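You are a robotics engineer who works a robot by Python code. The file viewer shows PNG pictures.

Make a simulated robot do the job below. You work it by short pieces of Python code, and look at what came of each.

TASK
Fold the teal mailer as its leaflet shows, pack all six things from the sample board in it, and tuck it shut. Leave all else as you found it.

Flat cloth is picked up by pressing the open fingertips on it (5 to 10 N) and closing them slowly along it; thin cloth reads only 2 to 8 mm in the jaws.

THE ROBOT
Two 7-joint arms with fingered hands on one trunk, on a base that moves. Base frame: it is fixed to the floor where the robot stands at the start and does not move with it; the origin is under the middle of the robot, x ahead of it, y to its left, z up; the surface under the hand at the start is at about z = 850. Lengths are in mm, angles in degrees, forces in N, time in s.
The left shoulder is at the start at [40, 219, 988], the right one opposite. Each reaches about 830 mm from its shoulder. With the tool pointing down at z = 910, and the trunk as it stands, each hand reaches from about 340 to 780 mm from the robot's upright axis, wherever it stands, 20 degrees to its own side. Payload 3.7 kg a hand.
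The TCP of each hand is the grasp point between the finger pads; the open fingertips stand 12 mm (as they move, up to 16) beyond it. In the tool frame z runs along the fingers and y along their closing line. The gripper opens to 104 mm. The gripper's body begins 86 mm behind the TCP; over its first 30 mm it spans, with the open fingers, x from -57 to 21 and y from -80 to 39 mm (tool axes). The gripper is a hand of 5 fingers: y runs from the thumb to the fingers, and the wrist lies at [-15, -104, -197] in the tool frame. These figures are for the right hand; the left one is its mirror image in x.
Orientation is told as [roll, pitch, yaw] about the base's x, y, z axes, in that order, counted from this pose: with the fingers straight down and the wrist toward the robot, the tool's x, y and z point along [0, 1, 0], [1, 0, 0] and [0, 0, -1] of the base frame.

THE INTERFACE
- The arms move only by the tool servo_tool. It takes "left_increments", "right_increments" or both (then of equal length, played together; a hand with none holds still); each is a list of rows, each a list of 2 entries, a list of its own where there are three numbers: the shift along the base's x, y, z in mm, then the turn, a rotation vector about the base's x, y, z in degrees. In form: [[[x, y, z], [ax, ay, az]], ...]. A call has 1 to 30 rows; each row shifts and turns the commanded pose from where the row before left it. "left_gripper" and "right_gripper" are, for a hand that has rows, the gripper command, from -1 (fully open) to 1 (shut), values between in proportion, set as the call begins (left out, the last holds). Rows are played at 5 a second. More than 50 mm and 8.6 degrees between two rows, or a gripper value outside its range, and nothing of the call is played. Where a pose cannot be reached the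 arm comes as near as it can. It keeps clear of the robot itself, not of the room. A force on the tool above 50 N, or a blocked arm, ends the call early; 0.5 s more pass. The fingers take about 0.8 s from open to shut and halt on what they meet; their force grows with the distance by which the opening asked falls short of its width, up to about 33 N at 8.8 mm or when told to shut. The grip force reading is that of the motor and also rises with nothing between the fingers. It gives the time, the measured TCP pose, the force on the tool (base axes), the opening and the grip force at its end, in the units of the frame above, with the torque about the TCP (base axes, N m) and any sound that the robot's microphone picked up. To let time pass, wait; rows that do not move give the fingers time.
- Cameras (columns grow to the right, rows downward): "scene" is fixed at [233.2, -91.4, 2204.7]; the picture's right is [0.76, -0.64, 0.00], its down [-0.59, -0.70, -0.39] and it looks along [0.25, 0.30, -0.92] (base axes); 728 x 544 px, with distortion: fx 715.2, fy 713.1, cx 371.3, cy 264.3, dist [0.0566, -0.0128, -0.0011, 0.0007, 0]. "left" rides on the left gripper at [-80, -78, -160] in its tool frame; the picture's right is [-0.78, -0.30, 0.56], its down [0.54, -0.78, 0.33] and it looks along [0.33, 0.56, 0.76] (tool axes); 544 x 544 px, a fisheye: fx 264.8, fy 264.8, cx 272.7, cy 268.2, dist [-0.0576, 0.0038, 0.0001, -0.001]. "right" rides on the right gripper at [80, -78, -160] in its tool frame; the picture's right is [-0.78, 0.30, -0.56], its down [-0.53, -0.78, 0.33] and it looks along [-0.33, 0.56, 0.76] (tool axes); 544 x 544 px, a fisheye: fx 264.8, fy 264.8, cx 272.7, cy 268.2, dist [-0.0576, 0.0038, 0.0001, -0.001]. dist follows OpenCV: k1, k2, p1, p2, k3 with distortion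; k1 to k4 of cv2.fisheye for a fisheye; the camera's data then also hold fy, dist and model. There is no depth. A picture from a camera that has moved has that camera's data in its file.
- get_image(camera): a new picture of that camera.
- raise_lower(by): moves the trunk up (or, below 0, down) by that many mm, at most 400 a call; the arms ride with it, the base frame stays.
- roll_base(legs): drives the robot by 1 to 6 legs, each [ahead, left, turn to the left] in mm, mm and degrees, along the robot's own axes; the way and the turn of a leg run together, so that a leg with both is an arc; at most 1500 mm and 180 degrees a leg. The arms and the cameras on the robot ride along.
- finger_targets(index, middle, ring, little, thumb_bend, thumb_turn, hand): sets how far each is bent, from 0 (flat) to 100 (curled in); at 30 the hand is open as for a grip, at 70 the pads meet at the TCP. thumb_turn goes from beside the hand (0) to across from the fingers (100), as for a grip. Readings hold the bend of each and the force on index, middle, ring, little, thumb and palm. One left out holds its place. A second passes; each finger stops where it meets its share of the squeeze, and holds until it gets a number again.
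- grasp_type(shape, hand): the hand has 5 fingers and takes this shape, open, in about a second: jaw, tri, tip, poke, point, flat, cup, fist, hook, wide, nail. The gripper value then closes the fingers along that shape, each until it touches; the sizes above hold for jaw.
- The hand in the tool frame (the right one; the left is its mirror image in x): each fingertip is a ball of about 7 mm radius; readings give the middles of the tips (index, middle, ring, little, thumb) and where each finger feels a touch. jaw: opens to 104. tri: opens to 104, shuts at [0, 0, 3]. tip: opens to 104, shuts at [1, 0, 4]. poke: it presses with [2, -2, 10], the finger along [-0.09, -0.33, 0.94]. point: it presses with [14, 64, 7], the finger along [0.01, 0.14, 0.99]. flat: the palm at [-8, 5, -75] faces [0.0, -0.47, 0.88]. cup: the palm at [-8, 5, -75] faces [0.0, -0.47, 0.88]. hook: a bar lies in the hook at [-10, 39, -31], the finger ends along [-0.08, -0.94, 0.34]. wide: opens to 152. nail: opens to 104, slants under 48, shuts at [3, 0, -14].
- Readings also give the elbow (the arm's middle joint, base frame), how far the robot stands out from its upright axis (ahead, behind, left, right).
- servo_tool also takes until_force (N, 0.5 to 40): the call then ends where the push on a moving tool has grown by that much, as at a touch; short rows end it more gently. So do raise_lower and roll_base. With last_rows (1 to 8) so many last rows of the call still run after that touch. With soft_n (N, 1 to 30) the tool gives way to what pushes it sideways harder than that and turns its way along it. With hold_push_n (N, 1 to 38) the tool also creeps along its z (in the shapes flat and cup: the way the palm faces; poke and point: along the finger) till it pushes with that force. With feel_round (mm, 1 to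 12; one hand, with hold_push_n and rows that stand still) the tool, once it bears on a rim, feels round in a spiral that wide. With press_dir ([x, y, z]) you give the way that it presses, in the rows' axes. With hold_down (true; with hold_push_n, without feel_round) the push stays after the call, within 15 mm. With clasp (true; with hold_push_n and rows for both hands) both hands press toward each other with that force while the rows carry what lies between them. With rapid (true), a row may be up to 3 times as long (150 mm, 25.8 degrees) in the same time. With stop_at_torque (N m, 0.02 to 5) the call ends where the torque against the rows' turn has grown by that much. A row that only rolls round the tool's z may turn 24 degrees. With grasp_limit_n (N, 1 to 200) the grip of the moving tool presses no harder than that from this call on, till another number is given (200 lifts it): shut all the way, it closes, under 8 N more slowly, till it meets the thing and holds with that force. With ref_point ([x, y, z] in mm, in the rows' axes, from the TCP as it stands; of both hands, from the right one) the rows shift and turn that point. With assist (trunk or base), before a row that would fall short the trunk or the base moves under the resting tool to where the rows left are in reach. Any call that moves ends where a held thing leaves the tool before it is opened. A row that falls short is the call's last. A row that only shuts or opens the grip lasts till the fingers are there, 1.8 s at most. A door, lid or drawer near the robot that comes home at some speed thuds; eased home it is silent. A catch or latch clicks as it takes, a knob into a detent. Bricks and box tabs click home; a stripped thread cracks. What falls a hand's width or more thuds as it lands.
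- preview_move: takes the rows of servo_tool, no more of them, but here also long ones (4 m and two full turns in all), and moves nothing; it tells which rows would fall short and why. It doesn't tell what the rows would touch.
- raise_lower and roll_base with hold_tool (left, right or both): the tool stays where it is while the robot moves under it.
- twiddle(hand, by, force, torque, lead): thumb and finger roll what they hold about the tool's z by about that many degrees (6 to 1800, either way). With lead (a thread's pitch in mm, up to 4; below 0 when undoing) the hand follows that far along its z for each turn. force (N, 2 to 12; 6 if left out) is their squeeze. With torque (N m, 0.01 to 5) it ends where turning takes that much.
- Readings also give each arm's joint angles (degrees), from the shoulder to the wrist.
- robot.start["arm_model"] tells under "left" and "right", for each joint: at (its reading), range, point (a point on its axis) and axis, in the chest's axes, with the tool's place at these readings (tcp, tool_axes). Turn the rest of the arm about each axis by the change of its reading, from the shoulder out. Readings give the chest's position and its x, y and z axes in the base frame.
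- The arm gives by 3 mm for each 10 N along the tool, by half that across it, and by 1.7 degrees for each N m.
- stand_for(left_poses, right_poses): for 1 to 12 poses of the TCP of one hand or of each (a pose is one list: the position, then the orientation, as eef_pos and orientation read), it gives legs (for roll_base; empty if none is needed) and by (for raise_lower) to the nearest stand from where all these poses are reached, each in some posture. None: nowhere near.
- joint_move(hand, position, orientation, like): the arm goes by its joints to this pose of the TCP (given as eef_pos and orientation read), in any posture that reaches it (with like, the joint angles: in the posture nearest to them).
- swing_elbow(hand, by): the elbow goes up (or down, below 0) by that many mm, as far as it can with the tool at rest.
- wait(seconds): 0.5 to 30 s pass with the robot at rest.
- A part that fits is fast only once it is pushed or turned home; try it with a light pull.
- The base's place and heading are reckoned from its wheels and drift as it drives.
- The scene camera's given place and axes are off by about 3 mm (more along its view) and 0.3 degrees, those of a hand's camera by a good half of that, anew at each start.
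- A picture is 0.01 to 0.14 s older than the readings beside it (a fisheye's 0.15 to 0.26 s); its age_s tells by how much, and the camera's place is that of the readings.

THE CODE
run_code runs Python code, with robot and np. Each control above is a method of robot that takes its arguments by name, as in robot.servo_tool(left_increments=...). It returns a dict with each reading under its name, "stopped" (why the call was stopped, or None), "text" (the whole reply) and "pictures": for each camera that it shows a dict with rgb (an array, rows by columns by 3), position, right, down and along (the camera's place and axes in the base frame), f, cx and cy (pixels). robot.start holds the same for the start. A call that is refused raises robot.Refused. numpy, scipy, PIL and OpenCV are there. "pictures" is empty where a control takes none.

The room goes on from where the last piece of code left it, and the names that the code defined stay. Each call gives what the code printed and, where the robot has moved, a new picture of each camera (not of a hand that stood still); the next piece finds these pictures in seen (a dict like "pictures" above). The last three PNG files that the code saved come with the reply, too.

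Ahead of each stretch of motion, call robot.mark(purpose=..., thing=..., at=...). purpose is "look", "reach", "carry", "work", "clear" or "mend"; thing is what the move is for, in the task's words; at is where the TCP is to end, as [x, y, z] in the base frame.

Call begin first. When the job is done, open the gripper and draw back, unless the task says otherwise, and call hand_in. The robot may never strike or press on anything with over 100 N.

Request:
begin()

```text
The code runs in /workdir/runs/start0.
time: 0.0
left_eef_pos: [467.8, 242.9, 984.5]
left_orientation: [-0.1, 0.1, 0.0]
left_force: [-1.0, 0.8, 0.8]
left_moment: [-0.02, 0.0, 0.02]
left_grip_width: 103.7
left_grip_force: 0.1
left_shape: jaw
left_bend: [30.0, 30.0, 30.0, 30.0, 30.0, 97.0]
left_finger forces: [0.0, 0.0, 0.1, 0.1, 0.0, 0.0]
left_fingertips: [[-6.0, 57.9, 2.8], [11.0, 59.3, 3.6], [27.4, 59.6, 0.4], [42.9, 57.2, -19.2], [0.1, -59.2, 1.8]]
left_joint angles: [81.0, 45.0, -36.2, 111.1, 65.2, -115.3, 45.5]
left_elbow: [268.0, 437.5, 969.3]
right_eef_pos: [578.0, -99.4, 971.0]
right_orientation: [-0.1, 0.1, 0.1]
right_force: [-0.1, 0.6, 0.1]
right_moment: [-0.01, -0.03, 0.0]
right_grip_width: 103.6
right_grip_force: 0.0
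right_shape: jaw
right_bend: [30.0, 30.0, 30.0, 30.0, 30.0, 97.0]
right_finger forces: [0.0, 0.0, 0.1, 0.0, 0.0, 0.0]
right_fingertips: [[6.3, 58.1, 3.8], [-11.7, 59.4, 4.4], [-27.8, 59.4, -0.7], [-43.2, 57.3, -19.9], [-0.1, -58.6, 2.2]]
right_joint angles: [78.4, 8.9, -31.5, 84.4, 29.5, -115.3, 33.5]
right_elbow: [355.6, -260.2, 940.8]
trunk travel left (down, up): [-225.0, 246.0]
robot x, y, heading: [-0.1, -2.0, -0.3]
stands out: [654.0, 427.0, 515.0, 327.0]
chest position: [1.2, 0.1, 987.5]
chest axes: [[1.0, 0.0, -0.002], [0.0, 1.0, -0.001], [0.002, 0.001, 1.0]]
at 0 s; pictures: scene, right, left
```

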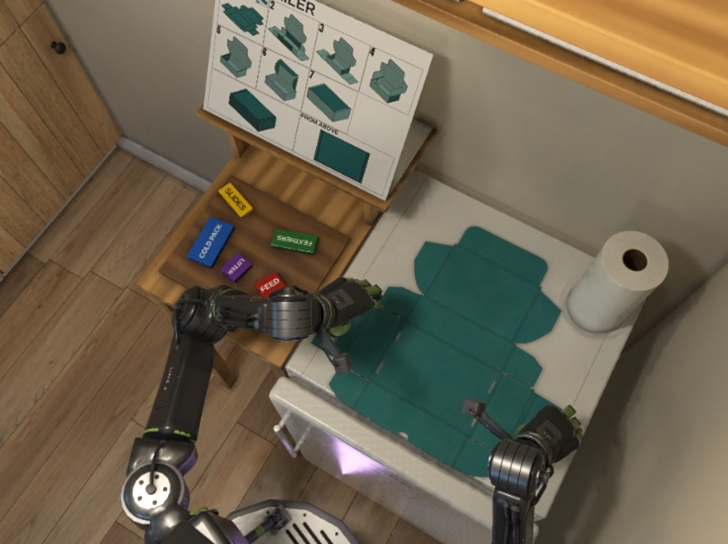

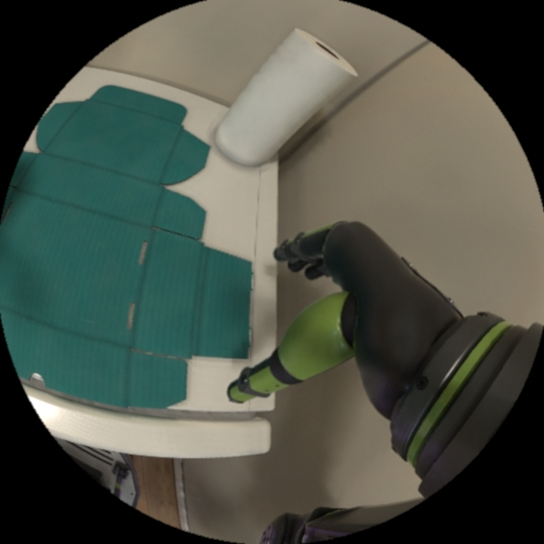

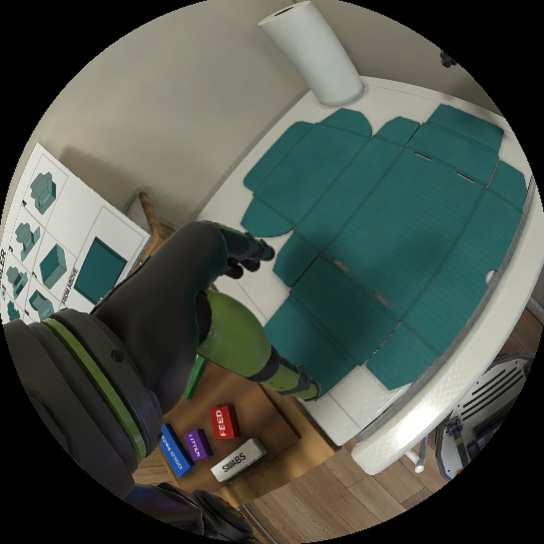

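```python
import numpy as np, cv2, json
from PIL import Image
S=robot.start
print(S.keys())
for k,v in S['pictures'].items():
    print(k,{a:(b if a!='rgb' else b.shape) for a,b in v.items()})
print(S['arm_model'])
def crop(img,x0,y0,x1,y1,s,name):
    im=Image.fromarray(img[y0:y1,x0:x1]).resize((int((x1-x0)*s),int((y1-y0)*s)),Image.BICUBIC); im.save(name)
sc=S['pictures']['scene']['rgb']
crop(sc,190,0,450,210,5,'a.png')
crop(sc,290,190,620,500,4,'b.png')
crop(sc,130,150,370,350,5,'c.png')
```

```text
dict_keys(['stopped', 'text', 'time', 'left_eef_pos', 'left_orientation', 'left_force', 'left_moment', 'left_grip_width', 'left_grip_force', 'left_shape', 'left_bend', 'left_finger forces', 'left_fingertips', 'left_joint angles', 'left_elbow', 'right_eef_pos', 'right_orientation', 'right_force', 'right_moment', 'right_grip_width', 'right_grip_force', 'right_shape', 'right_bend', 'right_finger forces', 'right_fingertips', 'right_joint angles', 'right_elbow', 'trunk travel left (down, up)', 'robot x, y, heading', 'stands out', 'chest position', 'chest axes', 'pictures', 'arm_model'])
scene {'position': array([ 233.2,  -91.4, 2204.7]), 'right': array([ 0.7649, -0.6442,  0.    ]), 'down': array([-0.5922, -0.7031, -0.3936]), 'along': array([ 0.2536,  0.3011, -0.9193]), 'f': 715.2, 'cx': 371.3, 'cy': 264.3, 'fy': 713.1, 'dist': array([ 0.0566, -0.0128, -0.0011,  0.0007,  0.    ]), 'model': 'radial', 'age_s': 0.075, 'rgb': (544, 728, 3)}
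right {'position': array([ 500.7,  -19.4, 1130.6]), 'right': array([ 0.2949, -0.7762,  0.5574]), 'down': array([-0.7778, -0.5339, -0.3319]), 'along': array([ 0.5552, -0.3356, -0.761 ]), 'f': 264.8, 'cx': 272.7, 'cy': 268.2, 'fy': 264.8, 'dist': array([-0.0576,  0.0038,  0.0001, -0.001 ]), 'model': 'fisheye', 'age_s': 0.232, 'rgb': (544, 544, 3)}
left {'position': array([ 392.4,  163.5, 1144.6]), 'right': array([-0.2951, -0.7778, -0.5548]), 'down': array([-0.7779,  0.5328, -0.3332]), 'along': array([ 0.5548,  0.3333, -0.7623]), 'f': 264.8, 'cx': 272.7, 'cy': 268.2, 'fy': 264.8, 'dist': array([-0.0576,  0.0038,  0.0001, -0.001 ]), 'model': 'fisheye', 'age_s': 0.172, 'rgb': (544, 544, 3)}
{'left': {'at': [81.05, 45.02, -36.18, 111.15, 65.15, -115.27, 45.48], 'range': [[-66.0, 170.0], [-23.0, 147.0], [-147.0, 147.0], [2.0, 144.0], [-164.0, 164.0], [-115.0, 115.0], [-172.0, 172.0]], 'point': [[38.0, 149.7, 0.8], [38.0, 218.2, 0.9], [104.5, 285.5, -9.4], [270.3, 434.2, -18.7], [310.5, 384.0, 52.3], [360.0, 255.6, 196.2], [393.2, 255.6, 152.3]], 'axis': [[0.0, -1.0, -0.001], [0.1536, -0.001, 0.9881], [-0.6984, -0.7075, 0.1079], [0.4735, -0.5699, -0.6716], [-0.2485, 0.645, -0.7226], [-0.5678, -0.7014, -0.4308], [-0.6036, -0.0011, 0.7973]], 'slides': [False, False, False, False, False, False, False], 'tcp': [464.8, 240.8, -0.8], 'tool_axes': [[-0.001, 1.0, 0.0006], [1.0, 0.001, 0.0022], [0.0022, 0.0006, -1.0]]}, 'right': {'at': [78.45, 8.9, -31.5, 84.36, 29.45, -115.34, 33.47], 'range': [[-66.0, 170.0], [-23.0, 147.0], [-147.0, 147.0], [2.0, 144.0], [-164.0, 164.0], [-115.0, 115.0], [-172.0, 172.0]], 'point': [[38.0, -151.6, 0.5], [38.0, -220.1, 0.5], [130.2, -234.8, -18.2], [350.1, -258.8, -45.3], [401.0, -216.3, 23.8], [469.1, -117.2, 182.5], [502.4, -117.1, 138.7]], 'axis': [[0.0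, -1.0, -0.001], [-0.1983, 0.0009, -0.9801], [0.9683, -0.1546, -0.1961], [-0.0257, -0.8429, 0.5375], [0.3423, 0.4978, 0.7969], [0.4395, -0.8345, 0.3325], [0.6041, 0.0007, -0.7969]], 'slides': [False, False, False, False, False, False, False], 'tcp': [574.1, -102.0, -14.4], 'tool_axes': [[0.0001, 1.0, 0.0009], [1.0, -0.0001, 0.0029], [0.0029, 0.0009, -1.0]]}}
at 0 s; pictures: a.png, b.png, c.png
```

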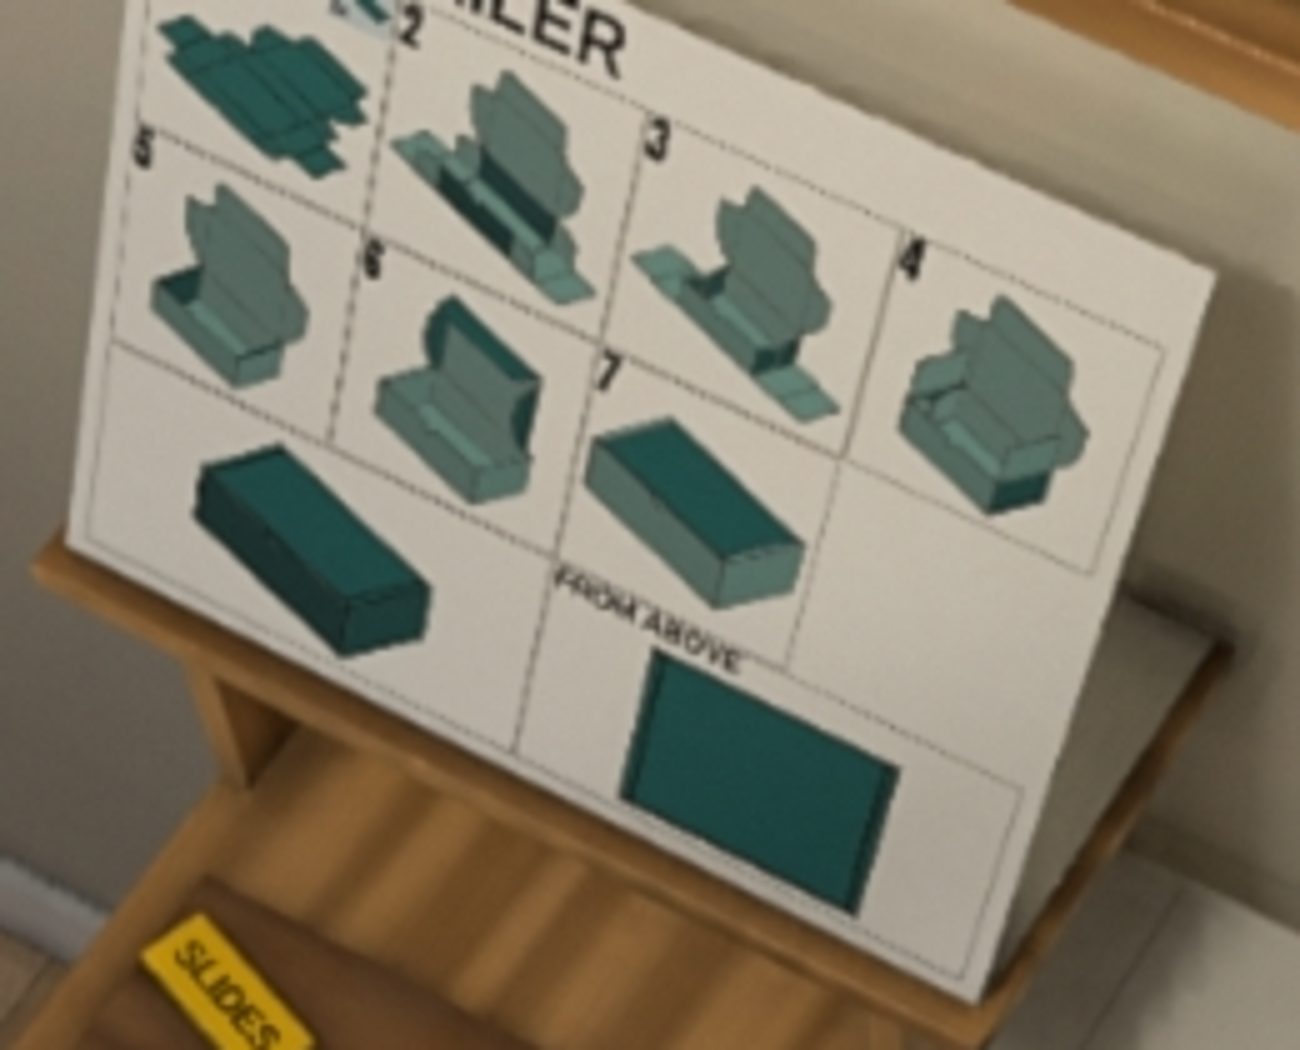

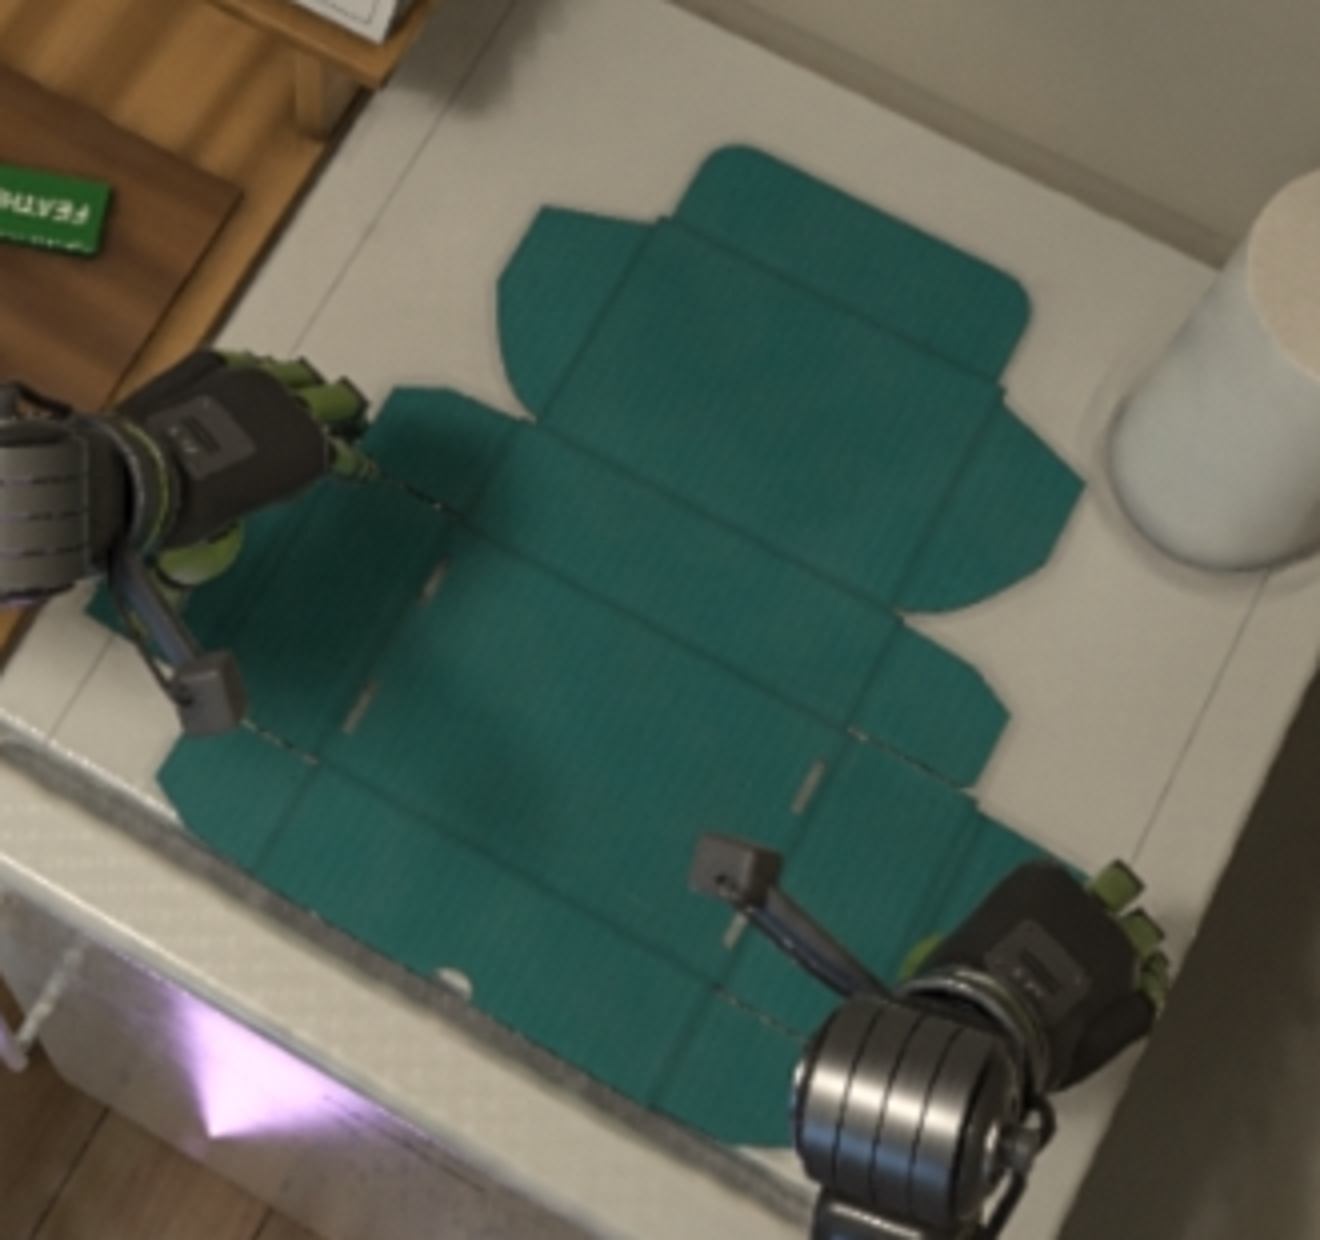

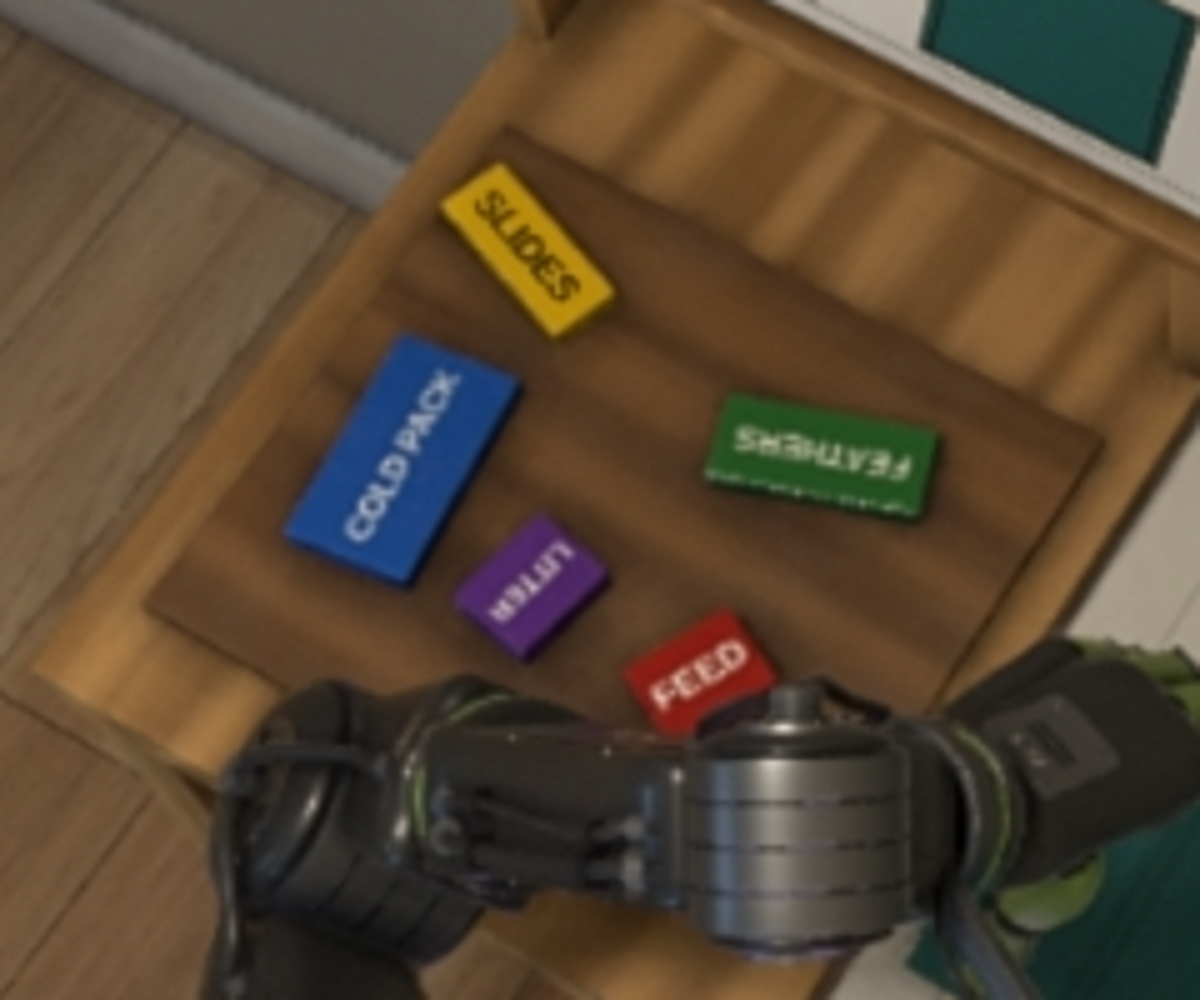

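```python
from scipy.spatial.transform import Rotation as Rot
from scipy.optimize import least_squares
np.set_printoptions(precision=1,suppress=True,linewidth=160)
def camR(c): return np.array([c['right'],c['down'],c['along']])
def proj(c,P):
    P=np.asarray(P,float); sh=P.shape[:-1]; P=P.reshape(-1,3)
    q=(P-c['position'])@camR(c).T
    d=c['dist']
    if c['model']=='fisheye':
        r=np.hypot(q[:,0],q[:,1]); th=np.arctan2(r,q[:,2])
        td=th*(1+d[0]*th**2+d[1]*th**4+d[2]*th**6+d[3]*th**8)
        td=np.where(th>1.6,10,td)
        x=td*q[:,0]/np.maximum(r,1e-9); y=td*q[:,1]/np.maximum(r,1e-9)
    else:
        a=q[:,0]/q[:,2]; b=q[:,1]/q[:,2]; r2=a*a+b*b
        k=1+d[0]*r2+d[1]*r2**2+d[4]*r2**3
        x=a*k+2*d[2]*a*b+d[3]*(r2+2*a*a); y=b*k+d[2]*(r2+2*b*b)+2*d[3]*a*b
    return np.stack([c['f']*x+c['cx'],c['fy']*y+c['cy']],-1).reshape(*sh,2)
def ray(c,uv):
    K=np.array([[c['f'],0,c['cx']],[0,c['fy'],c['cy']],[0,0,1]])
    if c['model']=='fisheye':
        x=(uv[0]-c['cx'])/c['f']; y=(uv[1]-c['cy'])/c['fy']; td=np.hypot(x,y); d=c['dist']; th=td
        for i in range(30): th=td/(1+d[0]*th**2+d[1]*th**4+d[2]*th**6+d[3]*th**8)
        v=np.array([np.sin(th)*x/td,np.sin(th)*y/td,np.cos(th)])
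    else:
        p=cv2.undistortPoints(np.array([[uv]],float),K,np.array(c['dist']))[0,0]; v=np.array([p[0],p[1],1.])
    v=camR(c).T@v
    return v/np.linalg.norm(v)
def onz(c,uv,z):
    v=ray(c,uv); return c['position']+v*(z-c['position'][2])/v[2]
def tri(obs):
    A=np.zeros((3,3)); b=np.zeros(3)
    for c,uv in obs:
        v=ray(c,uv); M=np.eye(3)-np.outer(v,v); A+=M; b+=M@c['position']
    P=np.linalg.solve(A,b)
    return P,[np.round(proj(c,P)-uv,1) for c,uv in obs]
def avgimg(cam,n=6):
    ims=[];
    for i in range(n):
        r=robot.get_image(camera=cam); c=r['pictures'][cam]; ims.append(c['rgb'].astype(np.float32))
    c=dict(c); c['rgb']=np.clip(np.mean(ims,0),0,255).astype(np.uint8); return c
def ortho(c,z,x0,x1,y0,y1,s,name=None,grid=50,gain=1.0):
    # picture: up = +x, right = -y
    xs=x1-np.arange(int((x1-x0)*s))/s; ys=y1-np.arange(int((y1-y0)*s))/s
    P=np.stack(list(np.meshgrid(xs,ys,indexing='ij'))+[np.full((len(xs),len(ys)),z)],-1)
    uv=proj(c,P).astype(np.float32)
    im=cv2.remap(c['rgb'],uv[...,0],uv[...,1],cv2.INTER_CUBIC)
    im=np.clip(im.astype(float)*gain,0,255).astype(np.uint8)
    if grid:
        for x in range(int(np.ceil(x0/grid)*grid),int(x1),grid):
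            for y in range(int(np.ceil(y0/grid)*grid),int(y1),grid):
                cv2.drawMarker(im,(int(round((y1-y)*s)),int(round((x1-x)*s))),(255,0,0),cv2.MARKER_CROSS,7,1)
            cv2.putText(im,str(x),(2,int((x1-x)*s)+4),0,0.45,(255,255,0),1)
        for y in range(int(np.ceil(y0/grid)*grid),int(y1),grid):
            cv2.putText(im,str(y),(int((y1-y)*s)-12,12),0,0.45,(255,255,0),1)
    if name: Image.fromarray(im).save(name)
    return im
C0={k:avgimg(k,8) for k in ['scene','left','right']}
for k in C0: ortho(C0[k],850,330,1000,-250,450,1.7,k+'_o.png',gain=1.3)
```

```text
at 0 s; pictures: scene_o.png, left_o.png, right_o.png
```

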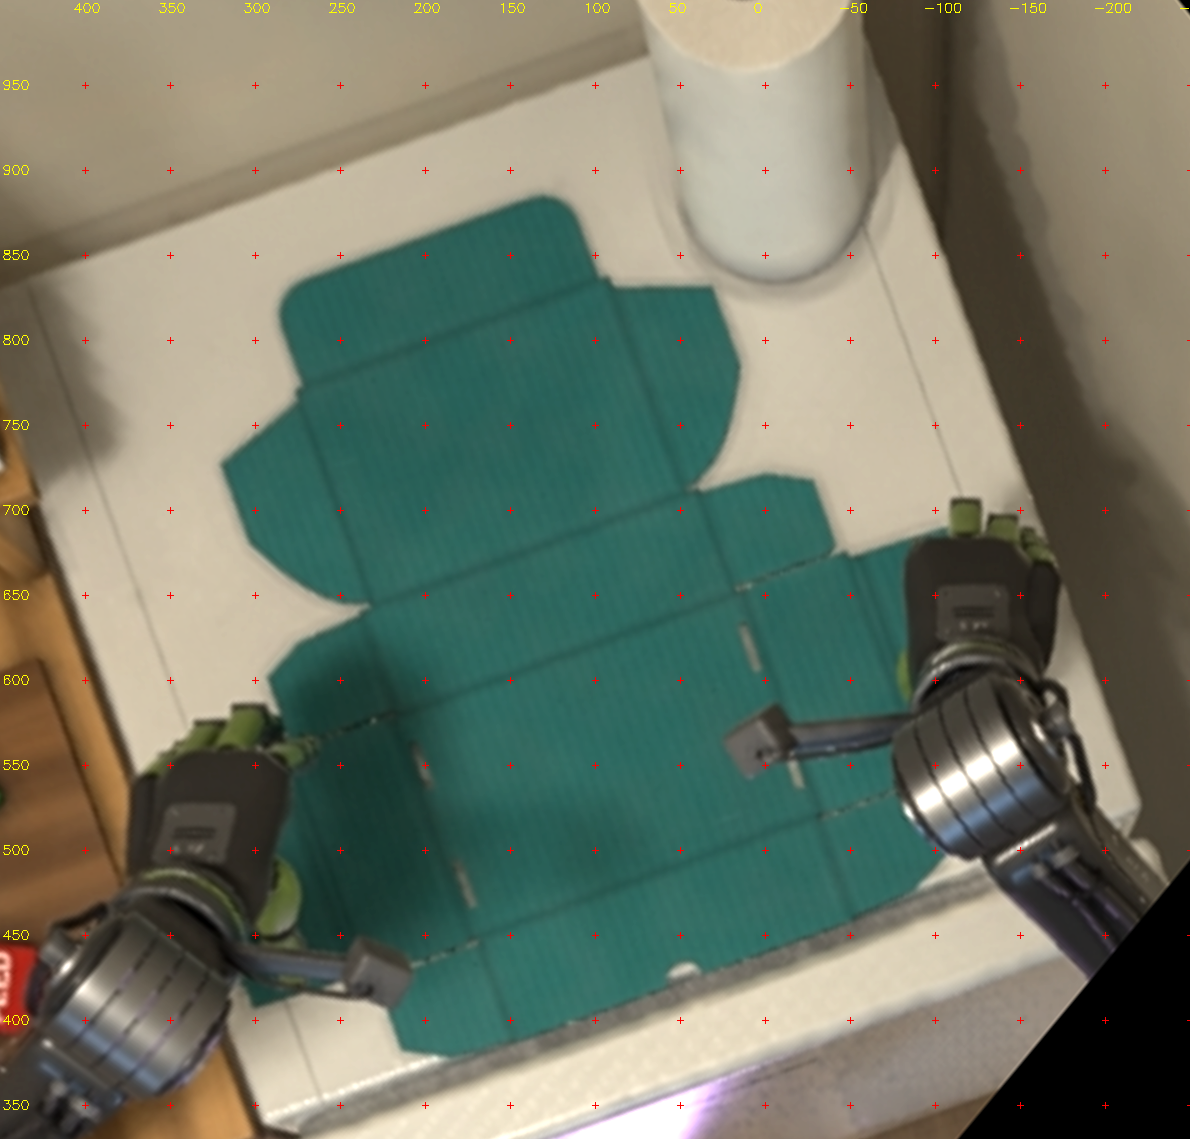

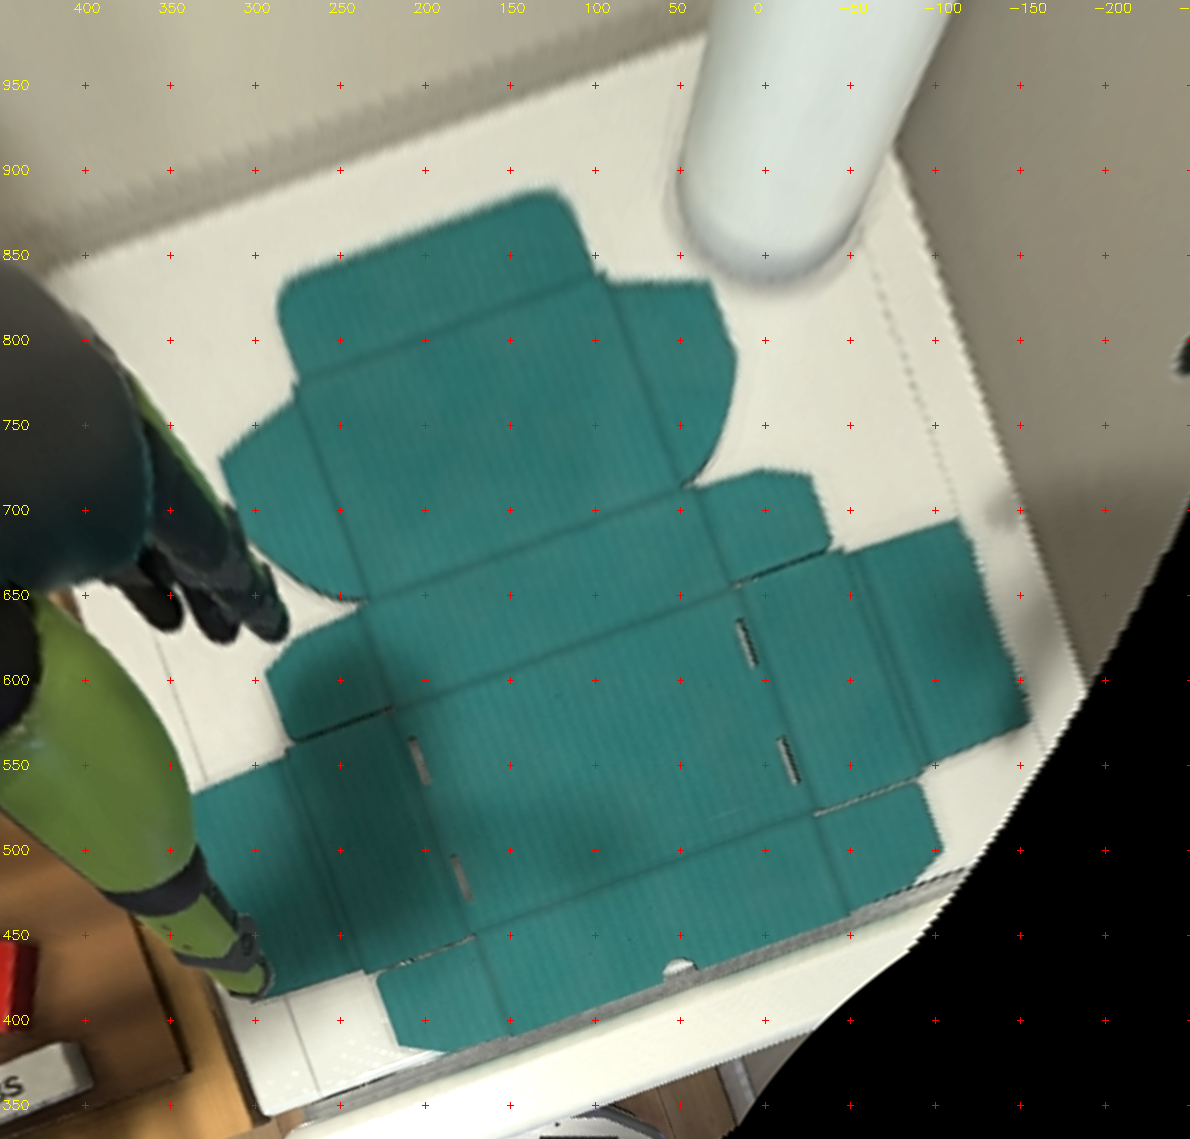

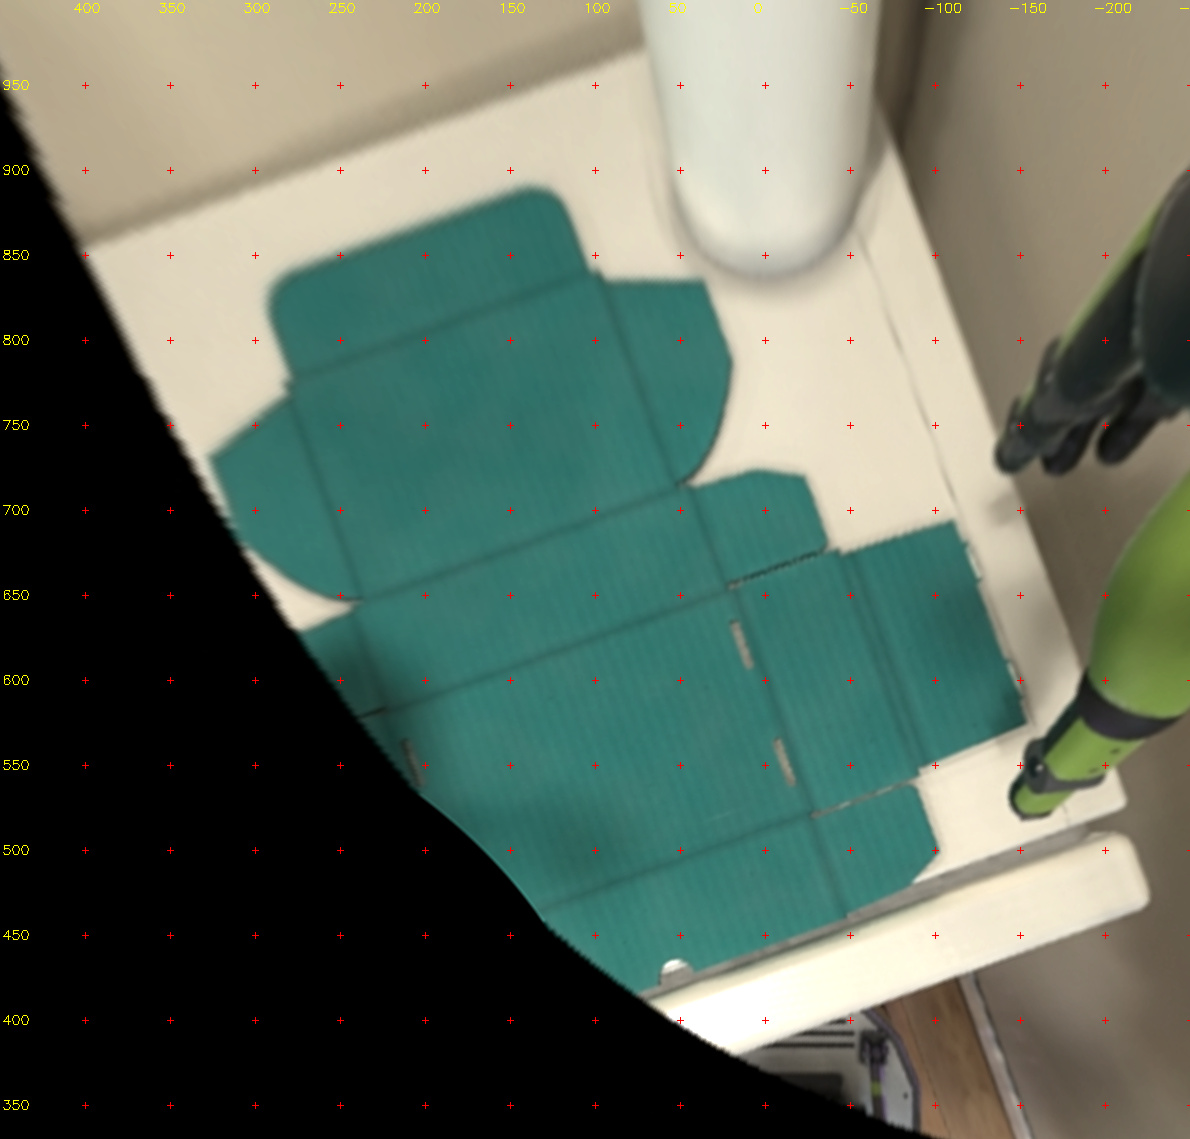

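```python
def o2px(c,p,z=850,x1=1000,y1=450,s=1.7):
    return proj(c,np.array([x1-p[1]/s,y1-p[0]/s,z]))
pts={'slotRB':[(750,647),(747,642),(741,644)],'slotRF':[(795,766),(789,760),(785,762)],'slotLB':[(422,765),(419,761),(413,762)],
'wingR':[(713,288),(710,281),(705,281)],'wingL':[(221,465),(219,461),(210,457)],'earRB':[(814,481),(811,475),(805,476)]}
for k,v in pts.items():
    obs=[(C0[n],o2px(C0[n],p)) for n,p in zip(['scene','left','right'],v)]
    print(k,tri(obs),tri(obs[1:])[0])
# generic oriented ortho
def orthoF(c,O,ang,z,a0,a1,b0,b1,s,name=None,grid=20,gain=1.3):
    # a: ahead (up in picture), b: left
    ea=np.array([np.cos(np.radians(ang)),np.sin(np.radians(ang)),0]); eb=np.array([-ea[1],ea[0],0])
    As=a1-np.arange(int((a1-a0)*s))/s; Bs=b1-np.arange(int((b1-b0)*s))/s
    A,B=np.meshgrid(As,Bs,indexing='ij')
    P=np.array([O[0],O[1],z])+A[...,None]*ea+B[...,None]*eb
    uv=proj(c,P).astype(np.float32)
    im=cv2.remap(c['rgb'],uv[...,0],uv[...,1],cv2.INTER_CUBIC)
    im=np.clip(im.astype(float)*gain,0,255).astype(np.uint8)
    if grid:
        for x in range(int(np.ceil(a0/grid)*grid),int(a1),grid):
            for y in range(int(np.ceil(b0/grid)*grid),int(b1),grid):
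                cv2.drawMarker(im,(int(round((b1-y)*s)),int(round((a1-x)*s))),(255,0,0),cv2.MARKER_CROSS,5,1)
            cv2.putText(im,str(x),(2,int((a1-x)*s)+4),0,0.4,(255,255,0),1)
        for y in range(int(np.ceil(b0/grid)*grid),int(b1),grid):
            cv2.putText(im,str(y),(int((b1-y)*s)-12,12),0,0.4,(255,255,0),1)
    if name: Image.fromarray(im).save(name)
    return im
for k in C0: orthoF(C0[k],[550,93],19.5,853,-220,380,-300,300,2.5,k+'_o.png')
```

```text
slotRB (array([619.5,  11.5, 853. ]), [array([-0.7, -1.5]), array([0.5, 0. ]), array([1.4, 1.3])]) [618.7  13.4 855.2]
slotRF (array([551.4, -14.4, 850. ]), [array([-0.4, -2. ]), array([0.9, 0.7]), array([1.9, 1.6])]) [551.  -11.9 853.7]
slotLB (array([549.7, 201.9, 855.5]), [array([-0.1, -0.8]), array([ 0.5, -0.5]), array([-0.3,  0.9])]) [550.5 203.2 854.3]
wingR (array([829.7,  32.9, 853.5]), [array([-0.8, -1.1]), array([ 0.3, -0.3]), array([0.6, 0.8])]) [828.9  34.3 854.4]
wingL (array([725. , 318.9, 855. ]), [array([ 0. , -0.2]), array([-0.4, -0.6]), array([-0.5,  0.8])]) [726.3 320.  853.9]
earRB (array([717.3, -25.9, 852.5]), [array([-0.7, -1.6]), array([0.4, 0. ]), array([1.2, 1.4])]) [715.3 -23.6 855.3]
at 0 s; pictures: scene_o.png, left_o.png, right_o.png
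```

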